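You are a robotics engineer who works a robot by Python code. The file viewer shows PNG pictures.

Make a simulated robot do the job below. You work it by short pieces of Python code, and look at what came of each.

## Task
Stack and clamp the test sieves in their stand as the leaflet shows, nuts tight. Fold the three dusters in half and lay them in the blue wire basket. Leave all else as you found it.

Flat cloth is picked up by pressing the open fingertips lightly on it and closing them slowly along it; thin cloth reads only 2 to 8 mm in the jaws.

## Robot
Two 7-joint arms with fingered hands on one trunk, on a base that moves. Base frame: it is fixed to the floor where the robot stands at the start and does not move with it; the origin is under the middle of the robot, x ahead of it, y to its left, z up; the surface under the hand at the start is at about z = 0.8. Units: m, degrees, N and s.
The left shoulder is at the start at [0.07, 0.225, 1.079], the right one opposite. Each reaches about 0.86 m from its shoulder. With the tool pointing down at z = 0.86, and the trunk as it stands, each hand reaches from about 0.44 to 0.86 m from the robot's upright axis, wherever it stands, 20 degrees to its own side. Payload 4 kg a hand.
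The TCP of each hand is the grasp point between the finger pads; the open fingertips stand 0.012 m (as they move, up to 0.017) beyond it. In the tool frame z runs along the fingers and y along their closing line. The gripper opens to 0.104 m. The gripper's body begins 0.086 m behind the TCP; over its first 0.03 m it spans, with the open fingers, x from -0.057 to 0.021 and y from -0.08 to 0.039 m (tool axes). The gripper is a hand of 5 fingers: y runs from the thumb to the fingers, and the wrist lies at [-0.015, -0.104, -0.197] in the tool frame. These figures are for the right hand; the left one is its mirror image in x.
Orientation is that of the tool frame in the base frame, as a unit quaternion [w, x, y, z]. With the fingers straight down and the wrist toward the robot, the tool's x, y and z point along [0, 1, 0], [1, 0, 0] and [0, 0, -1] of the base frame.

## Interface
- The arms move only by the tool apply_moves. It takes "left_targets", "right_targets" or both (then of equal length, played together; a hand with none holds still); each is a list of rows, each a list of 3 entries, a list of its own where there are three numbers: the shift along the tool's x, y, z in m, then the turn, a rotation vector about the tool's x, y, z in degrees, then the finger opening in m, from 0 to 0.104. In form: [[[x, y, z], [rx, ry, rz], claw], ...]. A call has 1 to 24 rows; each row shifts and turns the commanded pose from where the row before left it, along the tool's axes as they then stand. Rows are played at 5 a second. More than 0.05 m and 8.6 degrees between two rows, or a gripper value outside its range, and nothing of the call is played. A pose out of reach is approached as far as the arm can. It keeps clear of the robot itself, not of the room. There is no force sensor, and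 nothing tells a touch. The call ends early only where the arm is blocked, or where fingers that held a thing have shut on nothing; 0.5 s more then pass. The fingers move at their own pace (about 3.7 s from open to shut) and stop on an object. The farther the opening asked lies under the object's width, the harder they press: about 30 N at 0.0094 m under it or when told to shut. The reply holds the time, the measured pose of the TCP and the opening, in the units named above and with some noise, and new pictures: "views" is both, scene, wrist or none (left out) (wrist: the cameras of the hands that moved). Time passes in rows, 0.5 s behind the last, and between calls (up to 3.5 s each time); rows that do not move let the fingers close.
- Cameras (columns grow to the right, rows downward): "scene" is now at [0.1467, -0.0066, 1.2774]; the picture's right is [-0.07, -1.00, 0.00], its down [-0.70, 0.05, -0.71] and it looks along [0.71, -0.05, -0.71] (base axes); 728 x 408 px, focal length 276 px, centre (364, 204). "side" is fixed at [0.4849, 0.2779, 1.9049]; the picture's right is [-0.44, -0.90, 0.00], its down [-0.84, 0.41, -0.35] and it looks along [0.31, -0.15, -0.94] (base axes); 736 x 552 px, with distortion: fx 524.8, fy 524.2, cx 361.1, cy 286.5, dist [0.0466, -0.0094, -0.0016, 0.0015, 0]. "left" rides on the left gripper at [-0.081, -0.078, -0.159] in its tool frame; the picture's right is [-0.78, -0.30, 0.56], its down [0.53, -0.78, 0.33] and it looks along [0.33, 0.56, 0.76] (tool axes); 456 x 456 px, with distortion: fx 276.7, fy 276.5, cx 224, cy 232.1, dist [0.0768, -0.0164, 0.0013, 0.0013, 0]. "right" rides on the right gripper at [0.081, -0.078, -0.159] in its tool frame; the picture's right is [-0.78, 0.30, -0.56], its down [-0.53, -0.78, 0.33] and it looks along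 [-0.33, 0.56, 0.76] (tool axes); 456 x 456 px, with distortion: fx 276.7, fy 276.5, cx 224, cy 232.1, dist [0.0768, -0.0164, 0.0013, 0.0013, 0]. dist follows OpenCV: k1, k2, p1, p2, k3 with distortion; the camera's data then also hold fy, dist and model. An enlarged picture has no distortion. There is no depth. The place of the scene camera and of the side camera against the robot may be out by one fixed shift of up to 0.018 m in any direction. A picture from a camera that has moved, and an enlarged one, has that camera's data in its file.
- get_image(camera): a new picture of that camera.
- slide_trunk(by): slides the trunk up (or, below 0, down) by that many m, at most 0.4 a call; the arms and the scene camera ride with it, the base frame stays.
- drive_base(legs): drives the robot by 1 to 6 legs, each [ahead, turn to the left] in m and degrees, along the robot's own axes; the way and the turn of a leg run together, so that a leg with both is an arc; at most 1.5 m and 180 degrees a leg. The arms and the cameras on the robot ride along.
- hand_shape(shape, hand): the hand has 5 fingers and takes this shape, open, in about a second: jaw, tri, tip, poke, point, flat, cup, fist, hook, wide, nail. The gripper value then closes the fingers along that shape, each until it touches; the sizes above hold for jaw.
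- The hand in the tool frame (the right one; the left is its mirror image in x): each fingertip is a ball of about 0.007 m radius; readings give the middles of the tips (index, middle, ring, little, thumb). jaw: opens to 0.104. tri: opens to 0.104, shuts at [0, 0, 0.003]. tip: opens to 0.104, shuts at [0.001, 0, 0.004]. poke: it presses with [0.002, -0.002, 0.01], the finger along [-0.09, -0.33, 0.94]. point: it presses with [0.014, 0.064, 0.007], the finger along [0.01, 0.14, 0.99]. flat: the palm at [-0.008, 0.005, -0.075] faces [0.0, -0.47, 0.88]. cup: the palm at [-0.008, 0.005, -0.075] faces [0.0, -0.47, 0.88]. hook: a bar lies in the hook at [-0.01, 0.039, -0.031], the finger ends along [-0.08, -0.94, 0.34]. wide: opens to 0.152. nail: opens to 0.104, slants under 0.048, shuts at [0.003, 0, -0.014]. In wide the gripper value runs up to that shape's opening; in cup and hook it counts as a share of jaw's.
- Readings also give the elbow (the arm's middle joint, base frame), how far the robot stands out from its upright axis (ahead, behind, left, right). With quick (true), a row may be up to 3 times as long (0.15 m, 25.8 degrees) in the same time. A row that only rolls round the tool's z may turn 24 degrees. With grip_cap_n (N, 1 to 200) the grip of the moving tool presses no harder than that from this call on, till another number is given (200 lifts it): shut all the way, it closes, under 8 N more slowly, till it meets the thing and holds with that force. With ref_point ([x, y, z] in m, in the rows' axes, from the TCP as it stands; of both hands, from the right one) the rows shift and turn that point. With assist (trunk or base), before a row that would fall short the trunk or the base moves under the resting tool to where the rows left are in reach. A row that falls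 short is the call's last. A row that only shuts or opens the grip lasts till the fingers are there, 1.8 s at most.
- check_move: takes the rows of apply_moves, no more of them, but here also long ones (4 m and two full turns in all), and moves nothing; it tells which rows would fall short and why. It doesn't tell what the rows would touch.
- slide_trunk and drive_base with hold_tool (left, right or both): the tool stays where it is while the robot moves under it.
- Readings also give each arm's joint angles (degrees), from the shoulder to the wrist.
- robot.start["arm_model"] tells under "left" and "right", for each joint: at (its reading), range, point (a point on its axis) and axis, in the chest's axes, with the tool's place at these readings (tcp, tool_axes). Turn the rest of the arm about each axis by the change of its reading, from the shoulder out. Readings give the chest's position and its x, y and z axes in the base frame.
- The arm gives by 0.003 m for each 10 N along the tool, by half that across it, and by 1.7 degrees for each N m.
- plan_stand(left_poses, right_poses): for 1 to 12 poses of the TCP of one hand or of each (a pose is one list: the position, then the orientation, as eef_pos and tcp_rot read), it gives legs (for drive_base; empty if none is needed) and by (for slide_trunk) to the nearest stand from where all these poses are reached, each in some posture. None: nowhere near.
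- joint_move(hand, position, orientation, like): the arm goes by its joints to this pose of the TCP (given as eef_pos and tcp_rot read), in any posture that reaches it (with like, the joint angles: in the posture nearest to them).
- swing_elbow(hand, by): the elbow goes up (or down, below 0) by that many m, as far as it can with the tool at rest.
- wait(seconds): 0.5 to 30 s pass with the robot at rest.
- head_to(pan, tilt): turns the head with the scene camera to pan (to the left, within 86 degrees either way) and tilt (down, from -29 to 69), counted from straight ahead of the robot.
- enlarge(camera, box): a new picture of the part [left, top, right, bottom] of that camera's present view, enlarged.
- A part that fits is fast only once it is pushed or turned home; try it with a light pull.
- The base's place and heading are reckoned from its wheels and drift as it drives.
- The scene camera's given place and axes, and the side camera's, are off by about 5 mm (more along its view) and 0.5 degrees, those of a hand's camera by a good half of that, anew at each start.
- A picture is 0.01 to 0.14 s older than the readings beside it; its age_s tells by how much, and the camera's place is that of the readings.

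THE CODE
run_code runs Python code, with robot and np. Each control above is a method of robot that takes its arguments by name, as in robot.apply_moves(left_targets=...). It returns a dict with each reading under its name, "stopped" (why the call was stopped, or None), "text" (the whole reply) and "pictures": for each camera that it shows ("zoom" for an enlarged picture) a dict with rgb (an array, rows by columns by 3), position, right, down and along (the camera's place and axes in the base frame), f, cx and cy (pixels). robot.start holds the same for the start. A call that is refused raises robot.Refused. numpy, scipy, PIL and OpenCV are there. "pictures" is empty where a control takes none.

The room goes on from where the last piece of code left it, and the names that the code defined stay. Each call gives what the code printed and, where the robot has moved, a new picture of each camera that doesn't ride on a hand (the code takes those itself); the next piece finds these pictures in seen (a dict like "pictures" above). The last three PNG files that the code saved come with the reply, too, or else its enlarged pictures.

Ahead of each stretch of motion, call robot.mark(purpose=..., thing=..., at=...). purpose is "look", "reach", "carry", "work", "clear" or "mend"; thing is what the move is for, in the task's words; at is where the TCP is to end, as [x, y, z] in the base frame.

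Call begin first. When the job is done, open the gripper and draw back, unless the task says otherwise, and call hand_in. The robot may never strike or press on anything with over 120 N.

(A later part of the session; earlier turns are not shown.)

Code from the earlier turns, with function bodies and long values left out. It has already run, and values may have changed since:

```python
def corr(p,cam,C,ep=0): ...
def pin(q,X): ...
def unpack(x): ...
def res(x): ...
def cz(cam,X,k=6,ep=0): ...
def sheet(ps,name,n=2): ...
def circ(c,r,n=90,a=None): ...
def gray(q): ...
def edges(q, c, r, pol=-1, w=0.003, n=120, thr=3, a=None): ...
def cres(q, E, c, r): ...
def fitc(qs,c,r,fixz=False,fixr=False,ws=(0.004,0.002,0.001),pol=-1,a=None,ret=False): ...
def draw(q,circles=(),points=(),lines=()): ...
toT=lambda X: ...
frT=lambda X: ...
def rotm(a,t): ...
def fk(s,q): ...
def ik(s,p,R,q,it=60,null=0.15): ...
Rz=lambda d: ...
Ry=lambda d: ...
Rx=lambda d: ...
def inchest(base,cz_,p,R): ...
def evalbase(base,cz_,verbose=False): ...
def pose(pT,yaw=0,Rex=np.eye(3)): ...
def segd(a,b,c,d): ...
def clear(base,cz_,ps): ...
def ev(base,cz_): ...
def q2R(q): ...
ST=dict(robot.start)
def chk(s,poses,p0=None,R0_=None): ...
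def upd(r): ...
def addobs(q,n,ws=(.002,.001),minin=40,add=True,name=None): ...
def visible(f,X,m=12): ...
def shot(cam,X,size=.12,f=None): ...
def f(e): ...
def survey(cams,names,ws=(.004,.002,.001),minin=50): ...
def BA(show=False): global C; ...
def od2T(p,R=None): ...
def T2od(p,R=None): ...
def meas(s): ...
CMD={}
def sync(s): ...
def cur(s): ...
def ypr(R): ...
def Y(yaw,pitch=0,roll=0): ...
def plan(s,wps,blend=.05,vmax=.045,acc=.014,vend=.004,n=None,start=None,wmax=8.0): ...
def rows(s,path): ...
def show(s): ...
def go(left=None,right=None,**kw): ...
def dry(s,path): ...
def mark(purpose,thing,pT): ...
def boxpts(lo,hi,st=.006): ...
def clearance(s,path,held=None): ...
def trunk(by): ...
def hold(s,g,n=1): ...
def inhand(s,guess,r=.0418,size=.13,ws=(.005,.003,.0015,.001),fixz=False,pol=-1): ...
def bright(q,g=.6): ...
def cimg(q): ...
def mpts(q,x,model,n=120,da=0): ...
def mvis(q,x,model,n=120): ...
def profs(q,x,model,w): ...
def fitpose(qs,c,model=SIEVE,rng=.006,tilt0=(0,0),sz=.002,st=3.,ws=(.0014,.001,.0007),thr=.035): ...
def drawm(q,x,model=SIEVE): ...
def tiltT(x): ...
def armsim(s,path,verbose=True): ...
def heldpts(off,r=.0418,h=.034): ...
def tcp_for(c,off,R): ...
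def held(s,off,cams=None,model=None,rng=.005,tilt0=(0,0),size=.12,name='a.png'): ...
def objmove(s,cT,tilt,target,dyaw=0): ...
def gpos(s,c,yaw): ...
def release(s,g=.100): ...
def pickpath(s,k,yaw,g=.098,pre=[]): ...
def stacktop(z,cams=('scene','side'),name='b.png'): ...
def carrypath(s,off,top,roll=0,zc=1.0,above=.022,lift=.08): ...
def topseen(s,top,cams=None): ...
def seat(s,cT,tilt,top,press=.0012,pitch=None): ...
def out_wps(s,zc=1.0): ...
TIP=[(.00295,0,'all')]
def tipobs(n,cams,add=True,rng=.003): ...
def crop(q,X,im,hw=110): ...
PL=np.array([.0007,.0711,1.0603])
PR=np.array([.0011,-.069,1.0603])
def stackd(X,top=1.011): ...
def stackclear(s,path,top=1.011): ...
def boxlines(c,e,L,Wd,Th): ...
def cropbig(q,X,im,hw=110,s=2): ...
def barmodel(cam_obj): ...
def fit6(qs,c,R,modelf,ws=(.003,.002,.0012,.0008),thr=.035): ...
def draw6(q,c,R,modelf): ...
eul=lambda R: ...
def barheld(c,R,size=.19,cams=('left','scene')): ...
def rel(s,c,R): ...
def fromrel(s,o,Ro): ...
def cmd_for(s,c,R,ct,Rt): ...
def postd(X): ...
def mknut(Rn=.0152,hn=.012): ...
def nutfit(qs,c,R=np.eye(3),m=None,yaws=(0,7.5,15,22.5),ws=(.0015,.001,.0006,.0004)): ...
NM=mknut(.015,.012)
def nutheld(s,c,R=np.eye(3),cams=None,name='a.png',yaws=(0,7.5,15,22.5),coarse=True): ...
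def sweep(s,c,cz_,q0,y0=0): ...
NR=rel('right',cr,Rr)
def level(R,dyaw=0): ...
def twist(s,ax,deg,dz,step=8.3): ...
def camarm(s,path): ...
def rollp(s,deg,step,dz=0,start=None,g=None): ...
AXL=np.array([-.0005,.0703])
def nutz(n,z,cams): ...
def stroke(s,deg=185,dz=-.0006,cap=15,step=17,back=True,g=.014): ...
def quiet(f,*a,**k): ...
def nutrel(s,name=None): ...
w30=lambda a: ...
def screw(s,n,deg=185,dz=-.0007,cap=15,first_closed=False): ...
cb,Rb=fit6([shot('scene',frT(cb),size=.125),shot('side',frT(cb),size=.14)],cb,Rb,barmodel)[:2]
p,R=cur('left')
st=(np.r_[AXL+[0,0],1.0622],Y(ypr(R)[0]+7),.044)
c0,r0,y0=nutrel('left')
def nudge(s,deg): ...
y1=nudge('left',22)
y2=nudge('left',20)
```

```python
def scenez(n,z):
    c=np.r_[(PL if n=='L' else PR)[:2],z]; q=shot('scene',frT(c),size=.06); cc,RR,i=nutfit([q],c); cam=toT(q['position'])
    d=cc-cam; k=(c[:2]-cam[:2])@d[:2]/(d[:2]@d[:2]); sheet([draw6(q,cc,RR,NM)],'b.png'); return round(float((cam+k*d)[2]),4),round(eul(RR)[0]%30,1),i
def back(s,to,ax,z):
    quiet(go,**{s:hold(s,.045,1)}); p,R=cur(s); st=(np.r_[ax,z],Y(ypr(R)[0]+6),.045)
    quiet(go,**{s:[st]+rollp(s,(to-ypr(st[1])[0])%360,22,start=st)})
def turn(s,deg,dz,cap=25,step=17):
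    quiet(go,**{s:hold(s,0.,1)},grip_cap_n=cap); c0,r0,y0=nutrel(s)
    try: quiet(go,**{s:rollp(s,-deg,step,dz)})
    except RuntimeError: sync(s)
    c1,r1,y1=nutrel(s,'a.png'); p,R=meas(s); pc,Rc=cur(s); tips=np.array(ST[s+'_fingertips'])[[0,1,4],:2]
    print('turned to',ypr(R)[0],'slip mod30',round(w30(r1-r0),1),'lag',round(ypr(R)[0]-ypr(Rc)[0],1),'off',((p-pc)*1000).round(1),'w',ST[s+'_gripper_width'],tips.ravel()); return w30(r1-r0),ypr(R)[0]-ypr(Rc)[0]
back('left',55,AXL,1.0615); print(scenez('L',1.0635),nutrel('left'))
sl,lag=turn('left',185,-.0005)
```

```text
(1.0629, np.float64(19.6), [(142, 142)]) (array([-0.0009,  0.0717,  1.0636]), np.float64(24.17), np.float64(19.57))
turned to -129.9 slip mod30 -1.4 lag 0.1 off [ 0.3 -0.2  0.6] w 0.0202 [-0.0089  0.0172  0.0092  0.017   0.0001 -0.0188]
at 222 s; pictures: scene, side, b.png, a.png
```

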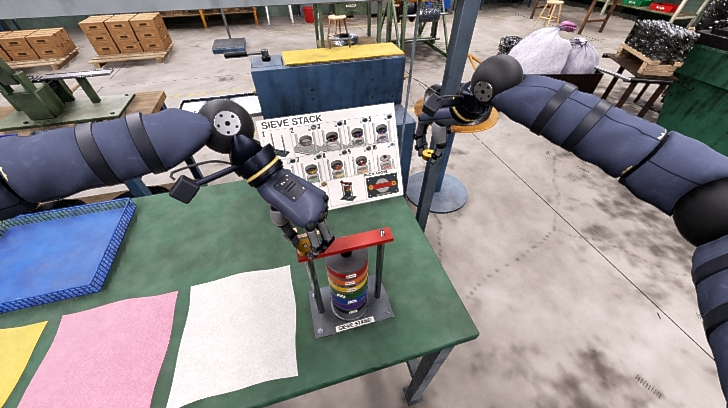

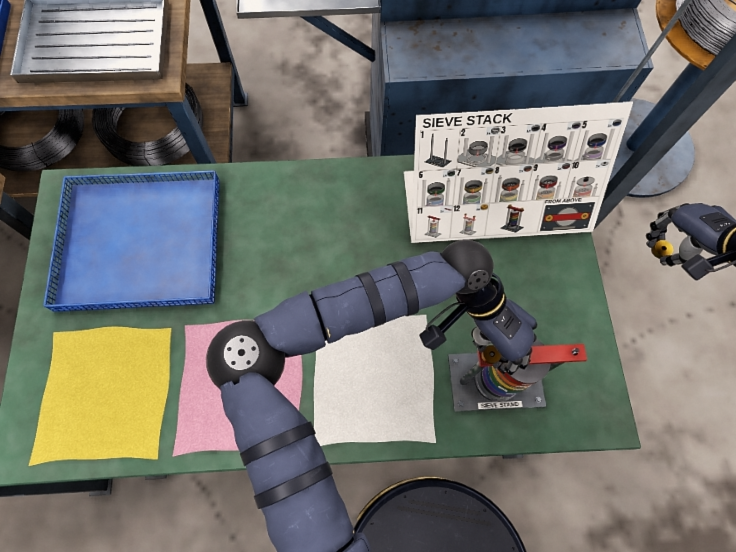

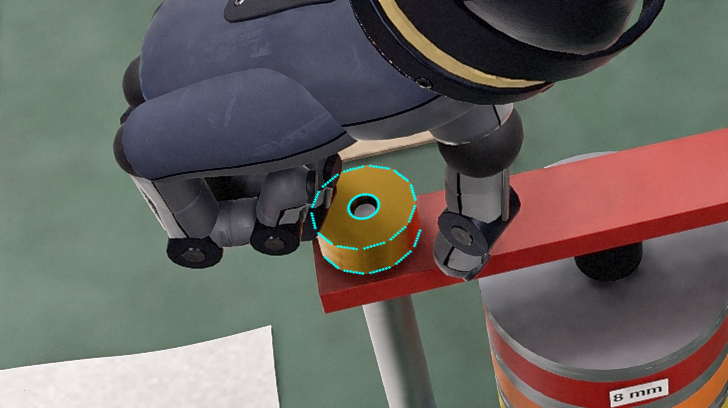

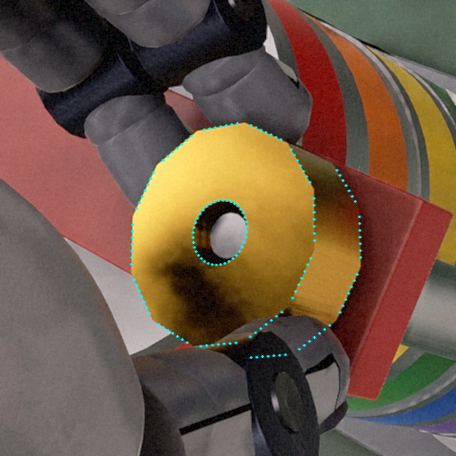

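```python
back('left',55,AXL,1.0608); z1=scenez('L',1.063); print(z1,nutrel('left'),meas('left')[0])
sl,lag=turn('left',185,-.0004)
```

```text
(1.062, np.float64(13.4), [(142, 142)]) (array([-0.0011,  0.0714,  1.0628]), np.float64(18.230000000000004), np.float64(13.13)) [-0.0014  0.0706  1.0622]
turned to -129.5 slip mod30 -14.8 lag 0.5 off [ 0.7 -1.3  1.2] w 0.0184 [-0.0067  0.0176  0.0088  0.0145 -0.0103 -0.0166]
at 231 s; pictures: scene, side, b.png, a.png
```

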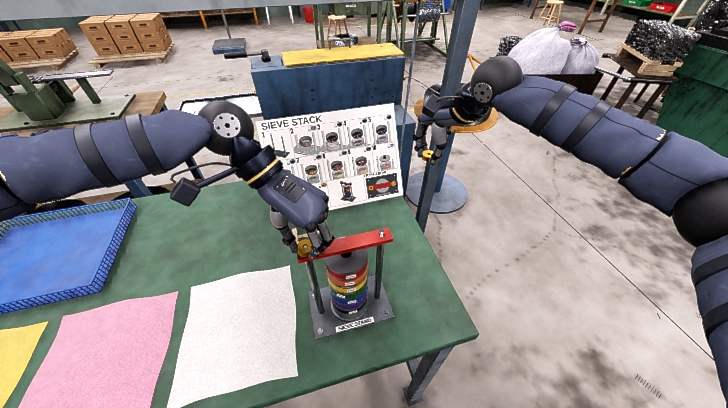

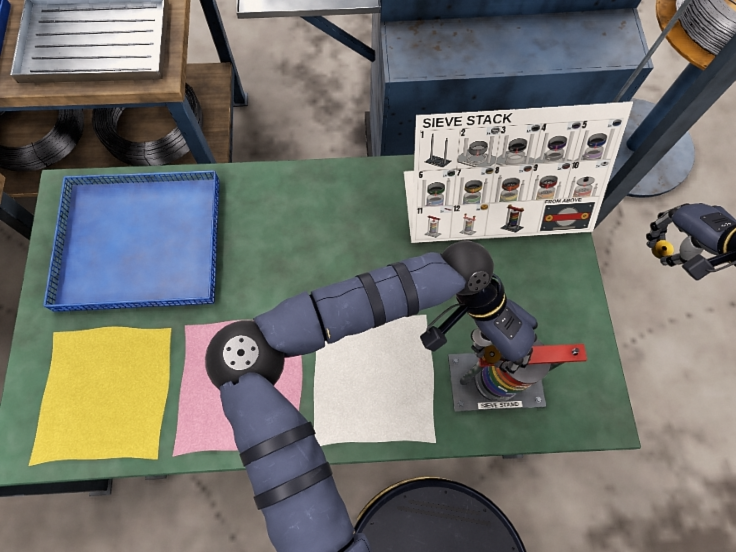

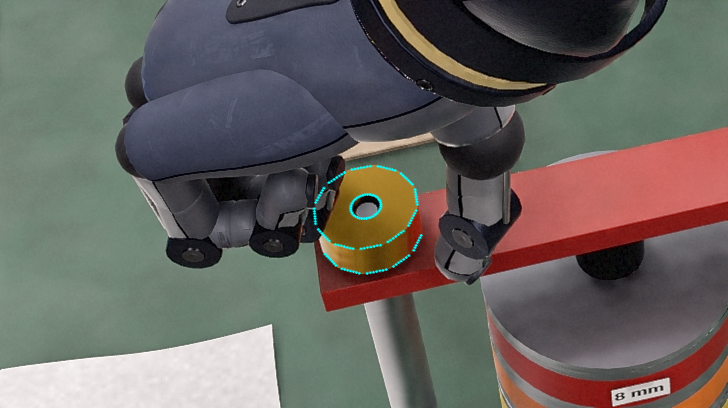

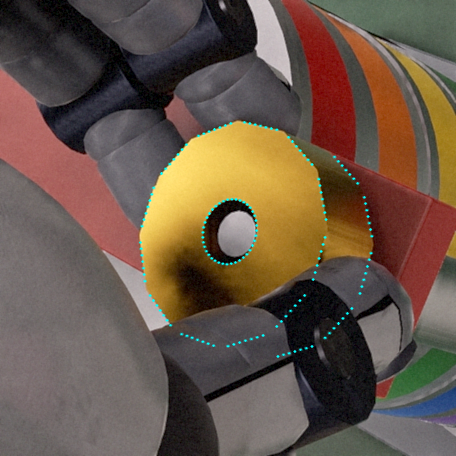

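```python
ya=nutrel('left')[2]
back('left',-80,AXL,1.0603); c0,r0,y0=nutrel('left'); print('before release',ya,'after',y0,c0,scenez('L',1.062),meas('left')[0])
go(left=hold('left',0.,1),grip_cap_n=32); c0,r0,y0=nutrel('left'); print('gripped: nut yaw',y0,ST['left_fingertips'])
y1=nudge('left',22); print('followed',w30(y0-y1))
```

```text
before release 23.21 after 22.32 [0.     0.069  1.0632] (1.0619, np.float64(22.5), [(156, 156)]) [-0.0016  0.071   1.0616]
left at [-0.0013  0.0714  1.0611] [-80.2   0.1   0.1] off mm [-0.8  1.1  0.8] w 0.0173 elbow [-0.068  0.471  1.335] q [112.2, 44.6, -114.6, 119.1, 98.3, -38.2, 2.2] chest 1.2494
gripped: nut yaw 22.51 [[-0.0122, 0.0149, 0.0043], [0.0072, 0.018, 0.0041], [0.025, -0.0081, -0.0602], [0.0362, -0.0068, -0.0658], [0.0003, -0.0176, 0.0034]]
hand -101.8 lag 0.2 nut yaw 22.4 z 1.063 off [1.1 0.6 1. ] w 0.016 [-0.0099  0.0169  0.011   0.0135 -0.0075 -0.0172]
followed 0.08000000000000185
at 238 s; pictures: scene, side, b.png, a.png
```

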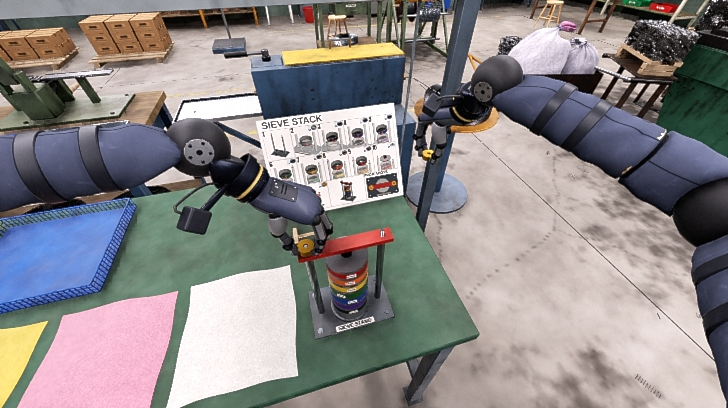

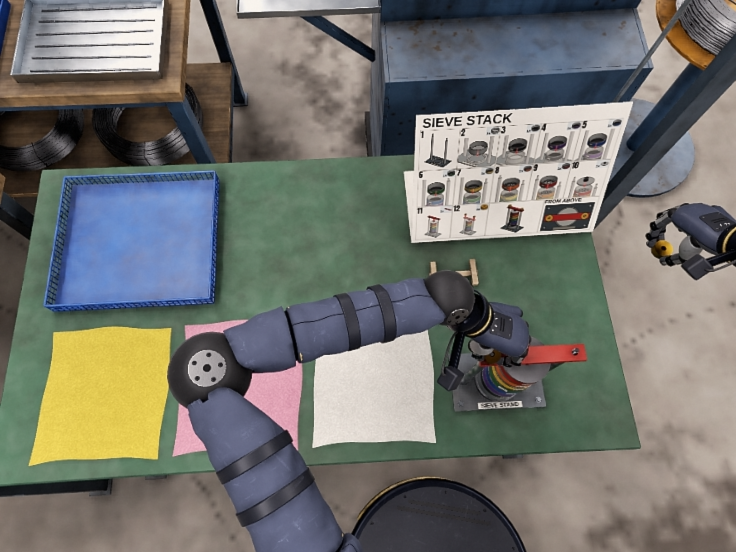

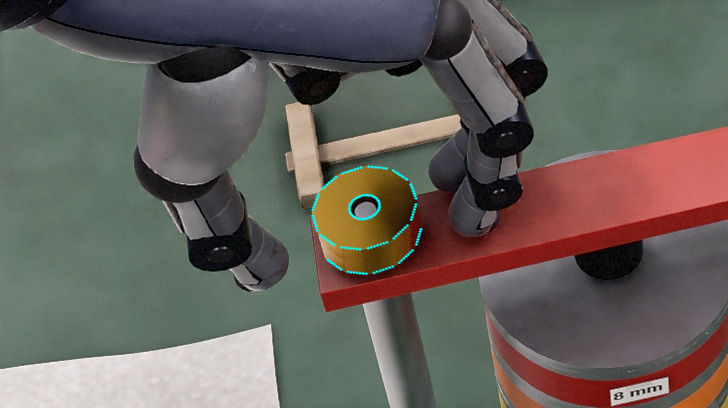

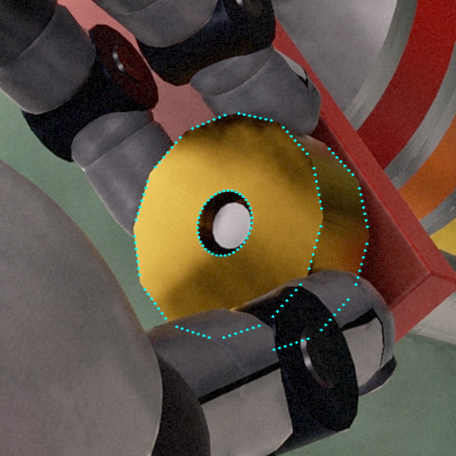

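```python
p,R=cur('left'); mark('clear','left nut',[.06,.31,1.08]); go(left=hold('left',.048,1))
pl=plan('left',[(p+[0,0,.035],None,.05,.025),([.06,.31,1.08],0.,.06)],blend=.018); armsim('left',pl)
cr,Rr=nutheld('right',*fromrel('right',*NR),name='b.png',yaws=(0,)); NR=rel('right',cr,Rr)
YR0=35.
t,R1=cmd_for('right',cr,Rr,PR+[0,0,.016+.028],level(Rr,YR0-ypr(cur('right')[1])[0]))
pr=plan('right',[([.06,-.125,t[2]+.008],R1),(t,R1,None,.03)],blend=[.04]); clearance('right',pr); armsim('right',pr)
tst=[(t,R1,.015)]+[(t-[0,0,.038],Rz(-a)@R1,.015) for a in np.arange(0,241,15)]
print(robot.check_move(right_targets=rows('right',tst))['text'])
pr=hold('right',CMD['right'][2],max(0,len(pl)-len(pr)))+pr
mark('carry','right nut',PR+[0,0,.008]); go(left=pl,right=pr)
cr,Rr=nutheld('right',*fromrel('right',*NR),yaws=(0,)); NR=rel('right',cr,Rr)
T1=tipobs('postR',['right','scene'],rng=.003)
sheet([crop(q,x[:3],drawm(q,x,TIP)) for q,x,i in T1],'b.png',5)
q=shot('scene',frT(PR+[0,0,.02]),size=.08); cs,Rs,i=nutfit([q],cr,Rr,yaws=(0,)); cam=toT(q['position']); print('scene nut at that z',cam+(cs-cam)*(cr[2]-cam[2])/(cs[2]-cam[2]),i); sheet([draw6(q,cr,Rr,NM)],'c.png')
```

```text
left at [-0.0015  0.0711  1.0613] [-101.9   -0.    -0.1] off mm [-1.   0.8  1. ] w 0.0484 elbow [-0.056  0.464  1.301] q [103.1, 44.0, -104.7, 110.3, 117.0, -49.1, -34.1] chest 1.2494
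forearm clear mm 184.0 row 0 joint margin 12.0 err 0.0 lowest elbow 1.294 end q [ 124.   76. -121.  132.   62.  -72.   72.] elbow [-0.194  0.597  1.294]
nut [ 0.1602 -0.2318  1.091 ] [10.2  -0.85 -0.48] [(140, 145)] in tool [-0.002   0.0009 -0.0006]
clear hand/wrist/load mm [  45.  144. 9000.] at rows [8 8 0]
forearm clear mm 212.0 row 8 joint margin 4.0 err 0.0 lowest elbow 1.238 end q [  87.   44.  -77.  118. -103.   69. -151.] elbow [-0.233 -0.399  1.242]
every row is in reach
right fingertips at the last pose, as now bent (base frame): [[0.48, -0.142, 1.062], [0.49, -0.13, 1.062], [0.516, -0.133, 1.13], [0.527, -0.127, 1.136], [0.508, -0.163, 1.063]]
left at [0.0596 0.3109 1.0824] [-0.2 -0.1 -0.1] off mm [-0.4  0.9  2.4] w 0.0589 elbow [-0.196  0.598  1.295] q [125.8, 76.6, -122.4, 131.9, 62.7, -72.2, 71.1] chest 1.2489
right at [-0.0014 -0.0681  1.1034] [35.1  0.9  0.4] off mm [-1.6 -0.7  0. ] w 0.0196 elbow [-0.233 -0.4    1.24 ] q [86.7, 44.4, -76.0, 118.6, -102.9, 69.1, -151.1] chest 1.2489
nut [ 0.0009 -0.0694  1.1035] [34.91  0.72 -0.19] [(142, 147)] in tool [-0.0024  0.0012 -0.0002]
postR right [ 0.0005 -0.0685  1.0603] [(104, 112)]
postR scene [ 0.001  -0.069   1.0603] [(107, 107)]
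scene nut at that z [ 0.0016 -0.0702  1.1035] [(137, 138)]
at 243 s; pictures: scene, side, a.png, b.png, c.png
```

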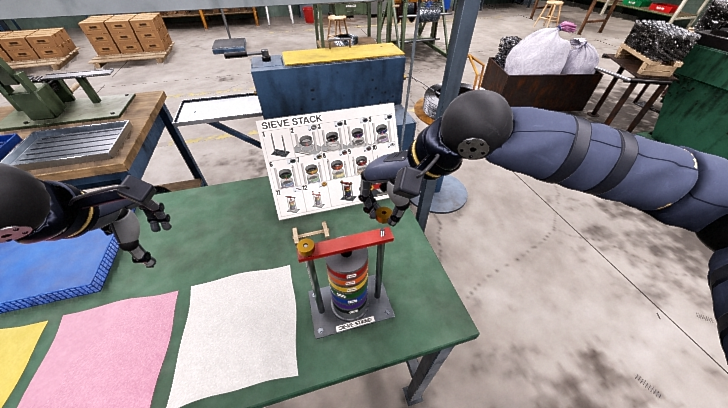

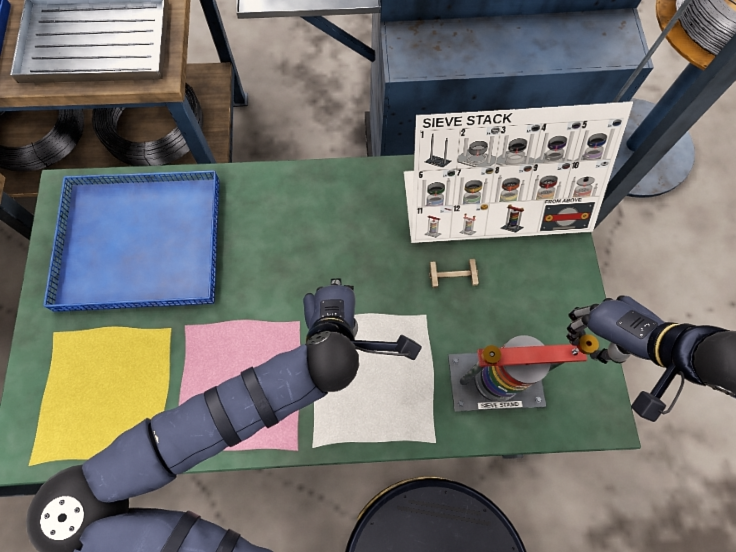

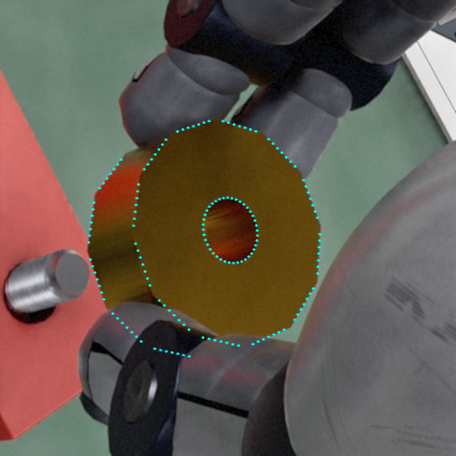

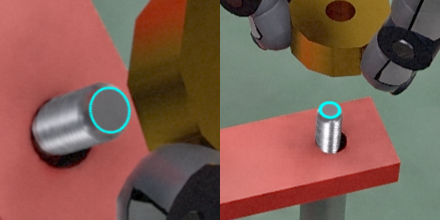

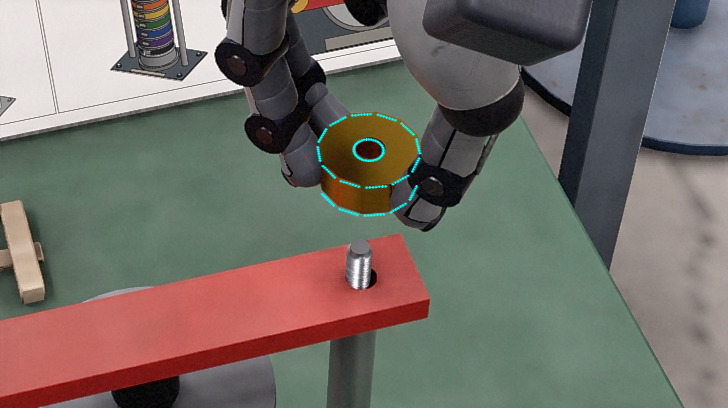

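```python
t,R1=cmd_for('right',cr,Rr,np.r_[cr[:2]+[-.0005,.001],1.0672],level(Rr))
go(right=plan('right',[(t+[0,0,.016],R1,None,.012),(t,R1,None,.003)],blend=.001,vend=.0015))
cr,Rr=nutheld('right',*fromrel('right',*NR),yaws=(0,),cams=['right','scene'],coarse=False)
axr=cr[:2]+(cur('right')[0]-meas('right')[0])[:2]; print(axr)
pa=twist('right',axr,-190,-.0007); dry('right',pa); armsim('right',pa); print([(float(a),float(b),c) for a,b,c,d in camarm('right',pa)][::2])
```

```text
right at [-0.0014 -0.0669  1.0666] [35.1  0.   0.7] off mm [-1.1 -0.5 -0.4] w 0.0196 elbow [-0.239 -0.402  1.22 ] q [82.2, 45.3, -78.0, 119.8, -108.5, 65.2, -150.2] chest 1.2489
nut [-0.0003 -0.0684  1.0689] [34.47  0.76  0.68] [(135, 138), (136, 136)] in tool [-0.0018  0.0001 -0.0023]
[ 0.0007 -0.0679]
right 23 rows: every row is in reach
forearm clear mm 156.0 row 15 joint margin 0.0 err 0.0005 lowest elbow 1.22 end q [ 102.    9. -106.   74.  -59.  114.   27.] elbow [-0.122 -0.233  1.311]
[(26.7, 0.139, 22), (10.2, 0.145, 20), (-6.3, 0.147, 20), (-22.8, 0.145, 12), (-39.3, 0.14, 1), (-55.9, 0.135, 0), (-72.4, 0.129, 0), (-88.9, 0.123, 0), (-105.4, 0.116, 0), (-121.9, 0.109, 0), (-138.5, 0.101, 0), (-155.0, 0.092, 1)]
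at 245 s; pictures: scene, side, a.png
```

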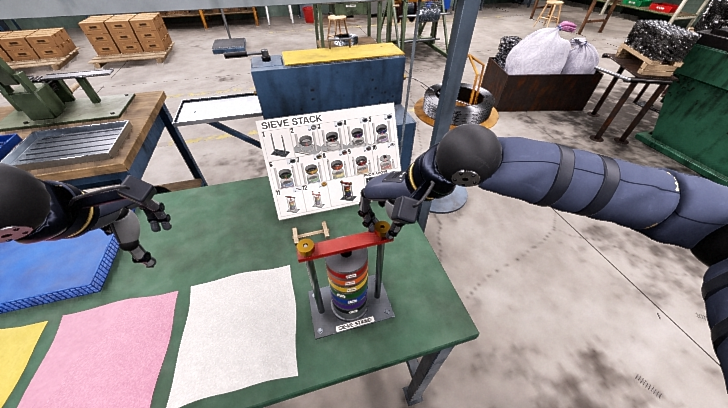

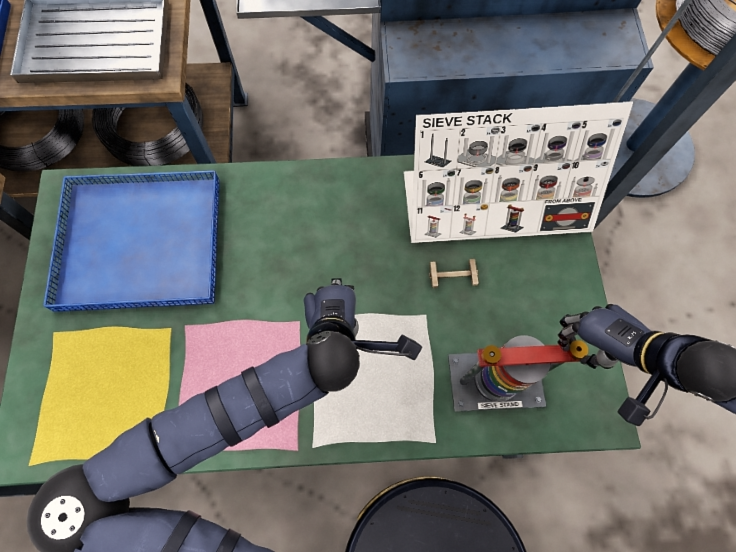

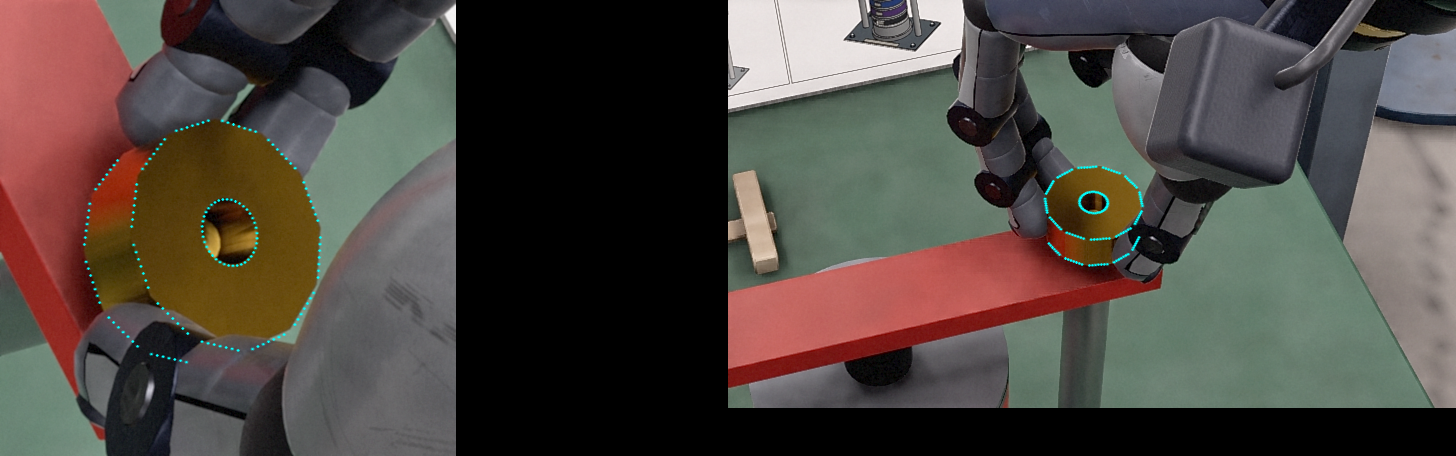

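```python
mark('work','right nut',PR+[0,0,.002]); CMD['right'][2]=0.
pa=twist('right',axr,-190,-.0007); pa=[(p-[0,0,.0012*min(1,(k+1)/2)],R,g) for k,(p,R,g) in enumerate(pa)]
c0,r0,y0=nutrel('right'); go(right=pa,grip_cap_n=18); c1,r1,y1=nutrel('right','a.png'); print(c0,c1,w30(r1-r0),ST['right_fingertips'])
```

```text
right at [ 0.0006 -0.0727  1.0657] [-155.     0.1    1.1] off mm [-1.  -3.3  0.6] w 0.0202 elbow [-0.127 -0.224  1.337] q [106.9, 7.1, -113.9, 74.2, -53.4, 109.1, 24.4] chest 1.2486
[ 0.0008 -0.0684  1.0672] [ 0.0003 -0.0708  1.0671] -0.6899999999999906 [[0.0075, 0.0134, 0.0031], [-0.0085, 0.0174, 0.0035], [-0.0253, -0.0036, -0.065], [-0.0368, -0.0064, -0.0705], [-0.0002, -0.0193, 0.0025]]
at 250 s; pictures: scene, side, a.png
```

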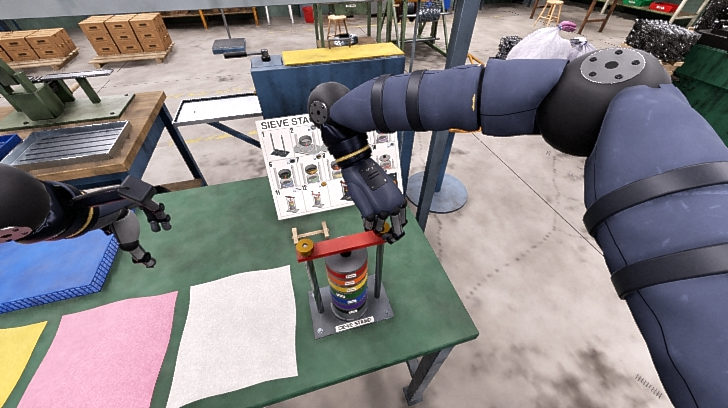

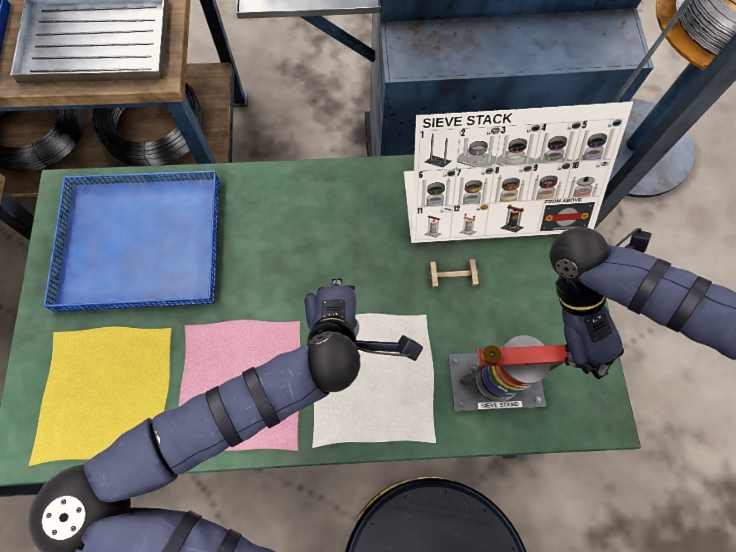

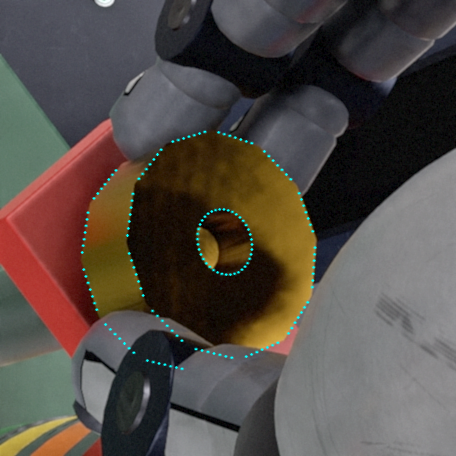

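```python
AXR=np.array([.0013,-.0692]); zc=1.0658
back('right',40,AXR,zc); z0=scenez('R',1.067); print(z0,nutrel('right'),meas('right')[0])
for k in range(3):
    sl,lag=turn('right',210,-.0007,cap=22); zc-=.0007
    if abs(sl)>7 or abs(lag)>.45: break
    back('right',40,AXR,zc); z1=scenez('R',z0[0]); print(z1,nutrel('right')[0],meas('right')[0])
    if z1[0]>z0[0]-.0002: break
    z0=z1
```

```text
(1.0663, np.float64(23.2), [(151, 151)]) (array([ 0.0004, -0.0682,  1.0666]), np.float64(13.049999999999997), np.float64(23.15)) [ 0.0004 -0.0694  1.0665]
turned to -169.7 slip mod30 1.2 lag 0.3 off [-2.8 -0.6  0.5] w 0.0182 [ 0.008   0.0148 -0.0096  0.0142 -0.0018 -0.0198]
(1.0655, np.float64(22.0), [(151, 151)]) [ 0.0006 -0.068   1.0657] [ 0.0005 -0.0692  1.0657]
turned to -170.0 slip mod30 0.8 lag 0.0 off [-2.4  0.2  0.2] w 0.0176 [ 0.0089  0.0157 -0.0078  0.0161  0.0018 -0.0186]
(1.0647, np.float64(21.9), [(154, 154)]) [ 0.0004 -0.0684  1.0651] [ 0.0008 -0.0698  1.0643]
turned to -169.4 slip mod30 4.2 lag 0.6 off [-2.2  1.  -0.4] w 0.0185 [ 0.0085  0.0168 -0.008   0.014   0.0006 -0.0192]
at 280 s; pictures: scene, side, b.png, a.png
```

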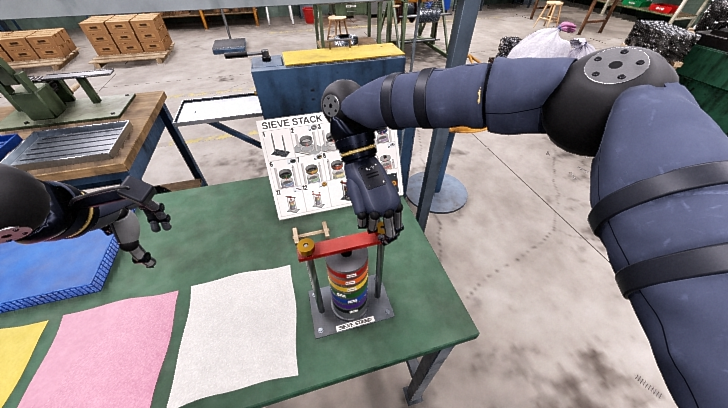

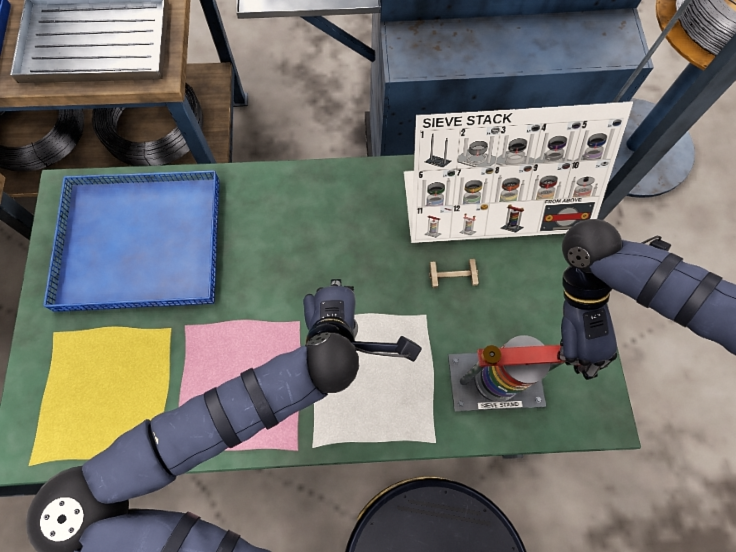

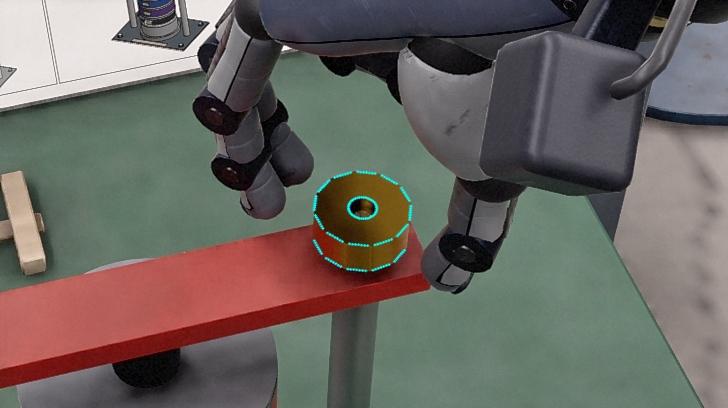

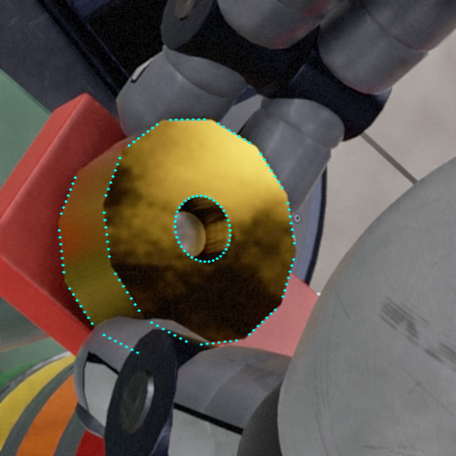

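```python
def dragged(s): return abs(ST[s+'_fingertips'][4][0])>.005
for k in range(4):
    back('right',40,AXR,zc); z1=scenez('R',z0[0]); print(z1,nutrel('right')[0],meas('right')[0])
    if z1[0]>z0[0]-.0002: print('no advance'); break
    z0=z1
    sl,lag=turn('right',210,-.0006,cap=25); zc=max(zc-.0007,1.0612)
    if abs(sl)>8 or dragged('right'): print('resists'); break
```

```text
(1.0641, np.float64(25.8), [(150, 150)]) [ 0.0008 -0.0683  1.0643] [ 0.0006 -0.0693  1.0623]
turned to -169.5 slip mod30 11.0 lag 0.5 off [-3.  -2.2 -1. ] w 0.0148 [ 0.0105  0.0117 -0.0086  0.0151 -0.0013 -0.0193]
resists
at 289 s; pictures: scene, side, b.png, a.png
```

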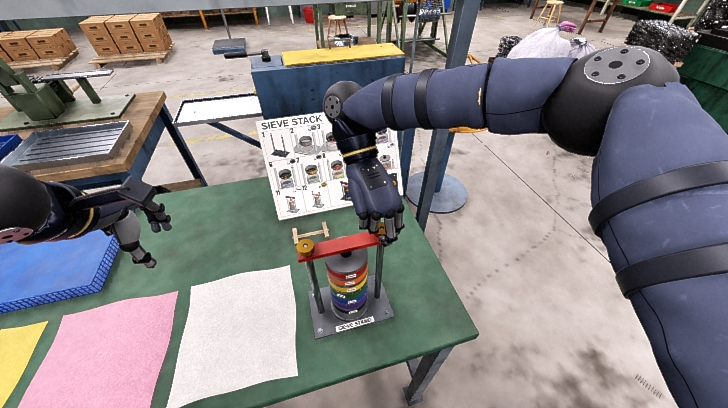

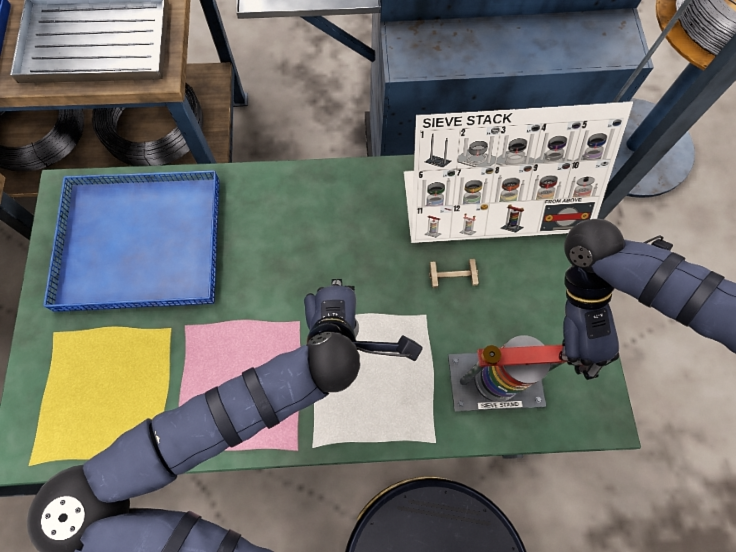

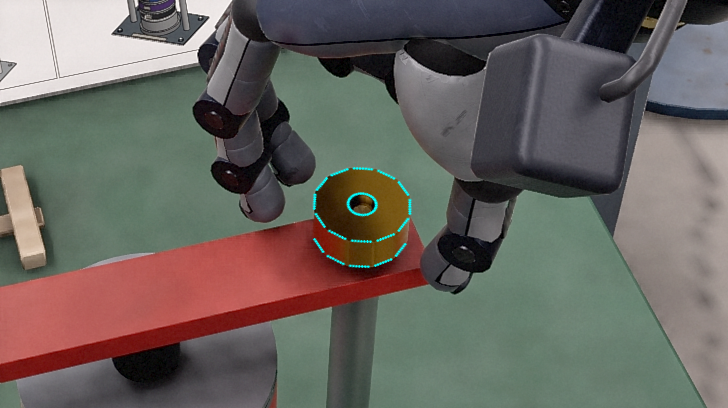

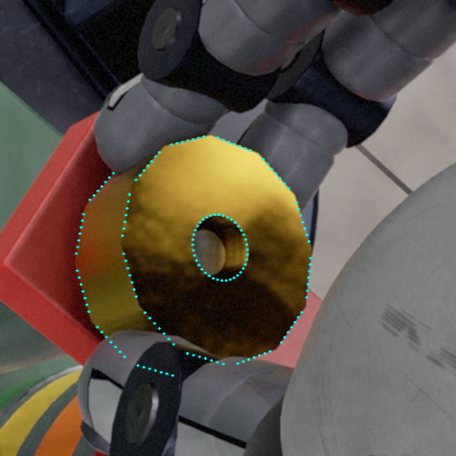

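```python
zc=1.0630
for k in range(3):
    back('right',40,AXR,zc); z1=scenez('R',z0[0]); print(z1,nutrel('right')[0],meas('right')[0])
    if z1[0]>z0[0]-.0002: print('no advance'); break
    z0=z1
    sl,lag=turn('right',210,-.0005,cap=20); zc=max(zc-.0005,1.062)
    if dragged('right'): print('resists'); break
```

```text
(1.0634, np.float64(6.3), [(148, 149)]) [ 0.0007 -0.0681  1.0635] [ 0.0004 -0.0689  1.0622]
turned to -169.7 slip mod30 2.2 lag 0.3 off [-1.4 -0.  -1.1] w 0.0209 [ 0.0077  0.0182 -0.0101  0.0162  0.0001 -0.0181]
(1.0627, np.float64(8.5), [(153, 153)]) [ 0.0008 -0.0684  1.0629] [ 0.0001 -0.0693  1.063 ]
turned to -169.6 slip mod30 4.9 lag 0.4 off [-2.3 -1.3  0. ] w 0.0173 [ 0.0102  0.0154 -0.0094  0.0165  0.0004 -0.0194]
(1.0619, np.float64(13.6), [(151, 151)]) [ 0.0007 -0.0682  1.0621] [ 0.0002 -0.0696  1.0621]
turned to -169.0 slip mod30 -11.4 lag 1.0 off [-9.8  1.8  0.4] w 0.0059 [ 0.009   0.0106 -0.0072  0.011  -0.0101  0.0076]
resists
at 318 s; pictures: scene, side, b.png, a.png
```

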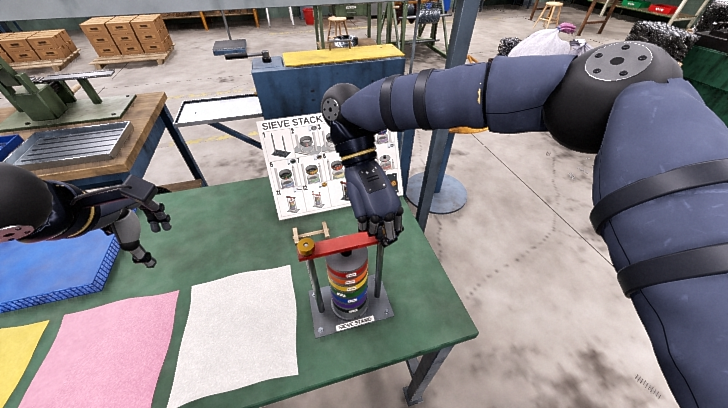

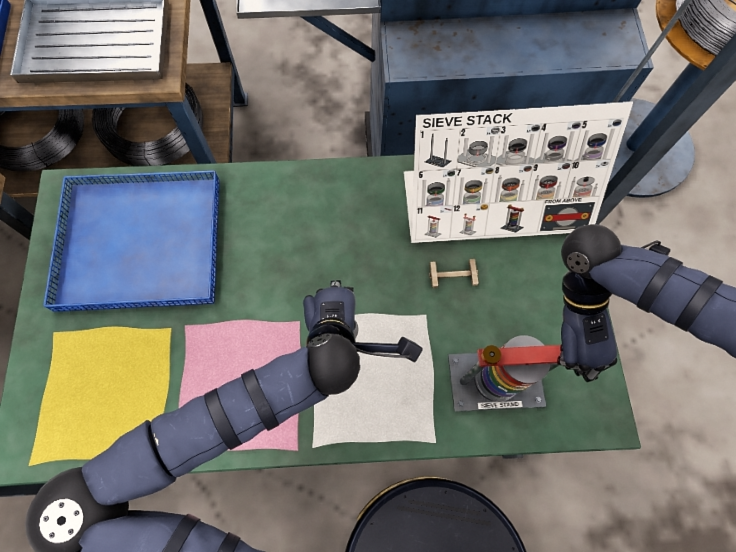

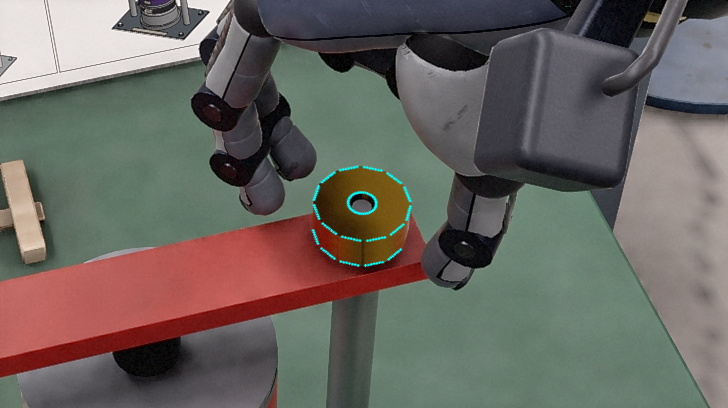

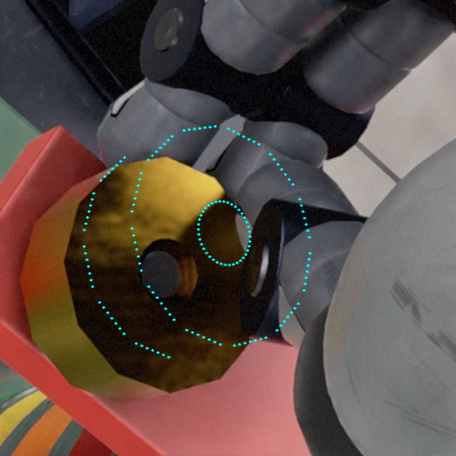

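```python
p,R=cur('right'); mark('mend','right nut',p+[0,0,.02])
pa=[(p+[-.006,.0015,.002],R,.02),(p+[-.007,.0015,.010],R,.046),(p+[-.005,.001,.018],R,.046),(p+[0,0,.02],R,.046)]
go(right=pa)
p,R=cur('right'); go(right=rollp('right',170,22,g=.046)); print(ST['right_fingertips'])
print(scenez('R',1.062)); c,Rn=nutheld('right',np.r_[PR[:2],1.062],cams=['right'])
cb,Rb,i=fit6([shot('scene',frT(cb),size=.125),shot('side',frT(cb),size=.14)],cb,Rb,barmodel); print(cb,eul(Rb),i); print('left nut',scenez('L',1.062))
```

```text
right at [ 0.0006 -0.069   1.0821] [-169.6   -0.1    0.2] off mm [-0.7  0.2  0.6] w 0.0468 elbow [-0.132 -0.228  1.351] q [109.6, 8.0, -117.1, 71.2, -43.2, 106.4, 33.0] chest 1.2494
right at [ 0.0004 -0.0687  1.0827] [ 0.6 -0.3 -0.2] off mm [-0.9  0.5  1.2] w 0.0464 elbow [-0.221 -0.355  1.378] q [118.7, 34.2, -115.4, 124.6, -114.4, 62.7, -93.6] chest 1.2494
[[0.0093, 0.0301, 0.0042], [-0.0084, 0.0299, 0.004], [-0.0245, -0.0074, -0.0557], [-0.037, -0.009, -0.0618], [0.0001, -0.033, 0.0031]]
(1.0618, np.float64(3.8), [(113, 113)])
nut [ 0.0011 -0.0684  1.0627] [ 3.76  0.14 -0.47] [(155, 157)] in tool [0.0004 0.0006 0.02  ]
[-0.      0.0008  1.0461] [-0.06  0.51 -0.54] [(119, 185), (146, 174)]
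left nut (1.0621, np.float64(24.3), [(150, 151)])
at 322 s; pictures: scene, side, a.png, b.png
```

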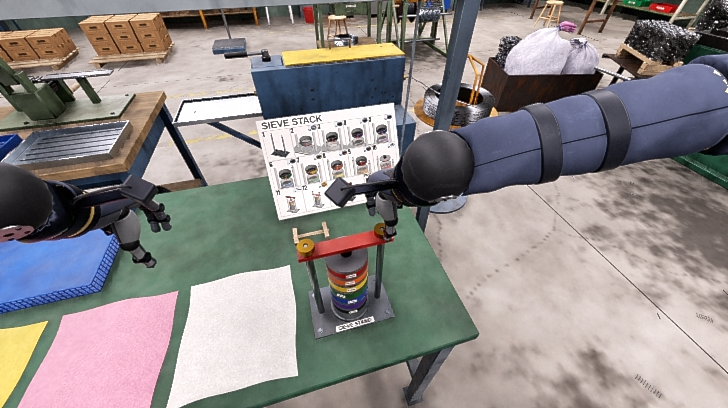

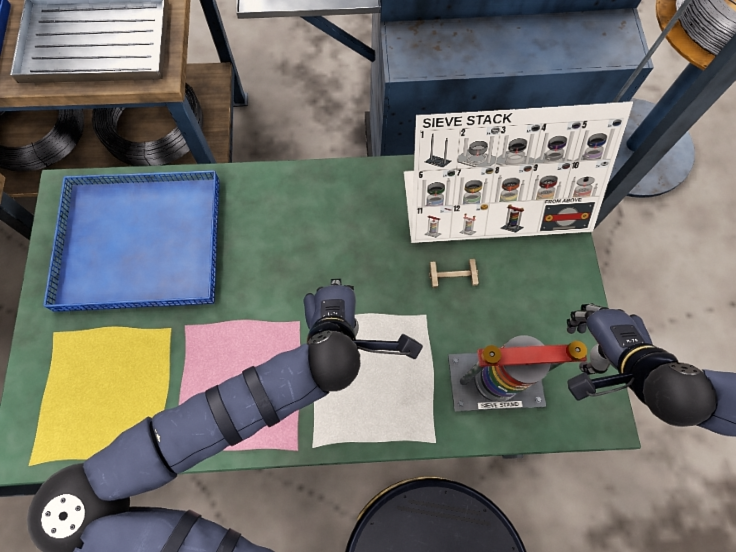

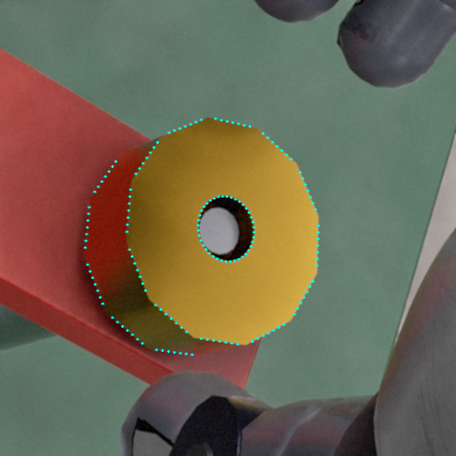

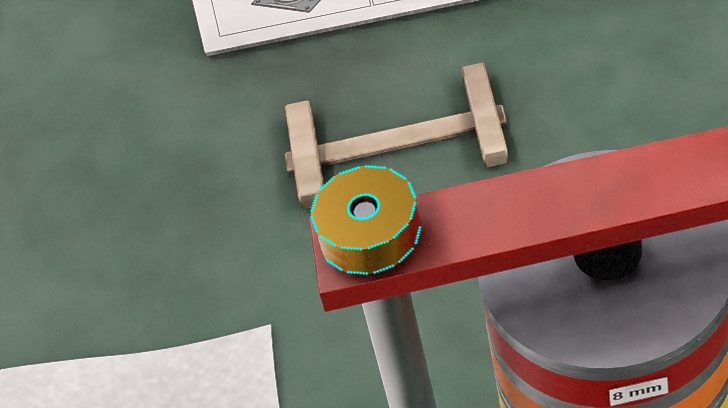

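```python
p,R=cur('right'); mark('work','right nut',PR+[0,0,.002])
go(right=plan('right',[([.0014,-.0695,1.0600],4.)],vmax=.012))
y00=nutrel('right')[2]; go(right=hold('right',0.,1),grip_cap_n=32); c0,r0,y0=nutrel('right'); print('open',y00,'gripped',y0,ST['right_fingertips'])
y1=nudge('right',20); print('followed',w30(y0-y1))
```

```text
right at [ 0.0007 -0.0697  1.0613] [ 4.6 -0.1 -0.2] off mm [-0.7 -0.2  1.3] w 0.0464 elbow [-0.219 -0.36   1.364] q [116.0, 35.1, -116.9, 124.6, -118.1, 59.5, -96.2] chest 1.2494
right at [-0.     -0.0693  1.0608] [ 4.5 -0.1 -0.2] off mm [-1.4  0.2  0.8] w 0.02 elbow [-0.219 -0.36   1.364] q [115.9, 35.1, -116.9, 124.7, -118.2, 59.5, -96.0] chest 1.2494
open 3.89 gripped 3.780000000000001 [[0.008, 0.0159, 0.0036], [-0.0086, 0.016, 0.0043], [-0.0255, -0.0066, -0.0613], [-0.0361, -0.008, -0.0666], [0.0, -0.0189, 0.0031]]
hand -15.0 lag 1.0 nut yaw 3.8 z 1.0626 off [-0.4  2.5  0.9] w 0.0167 [ 0.0079  0.0143 -0.0087  0.0174 -0.0084 -0.0189]
followed -0.06999999999999851
at 326 s; pictures: scene, side, a.png
```

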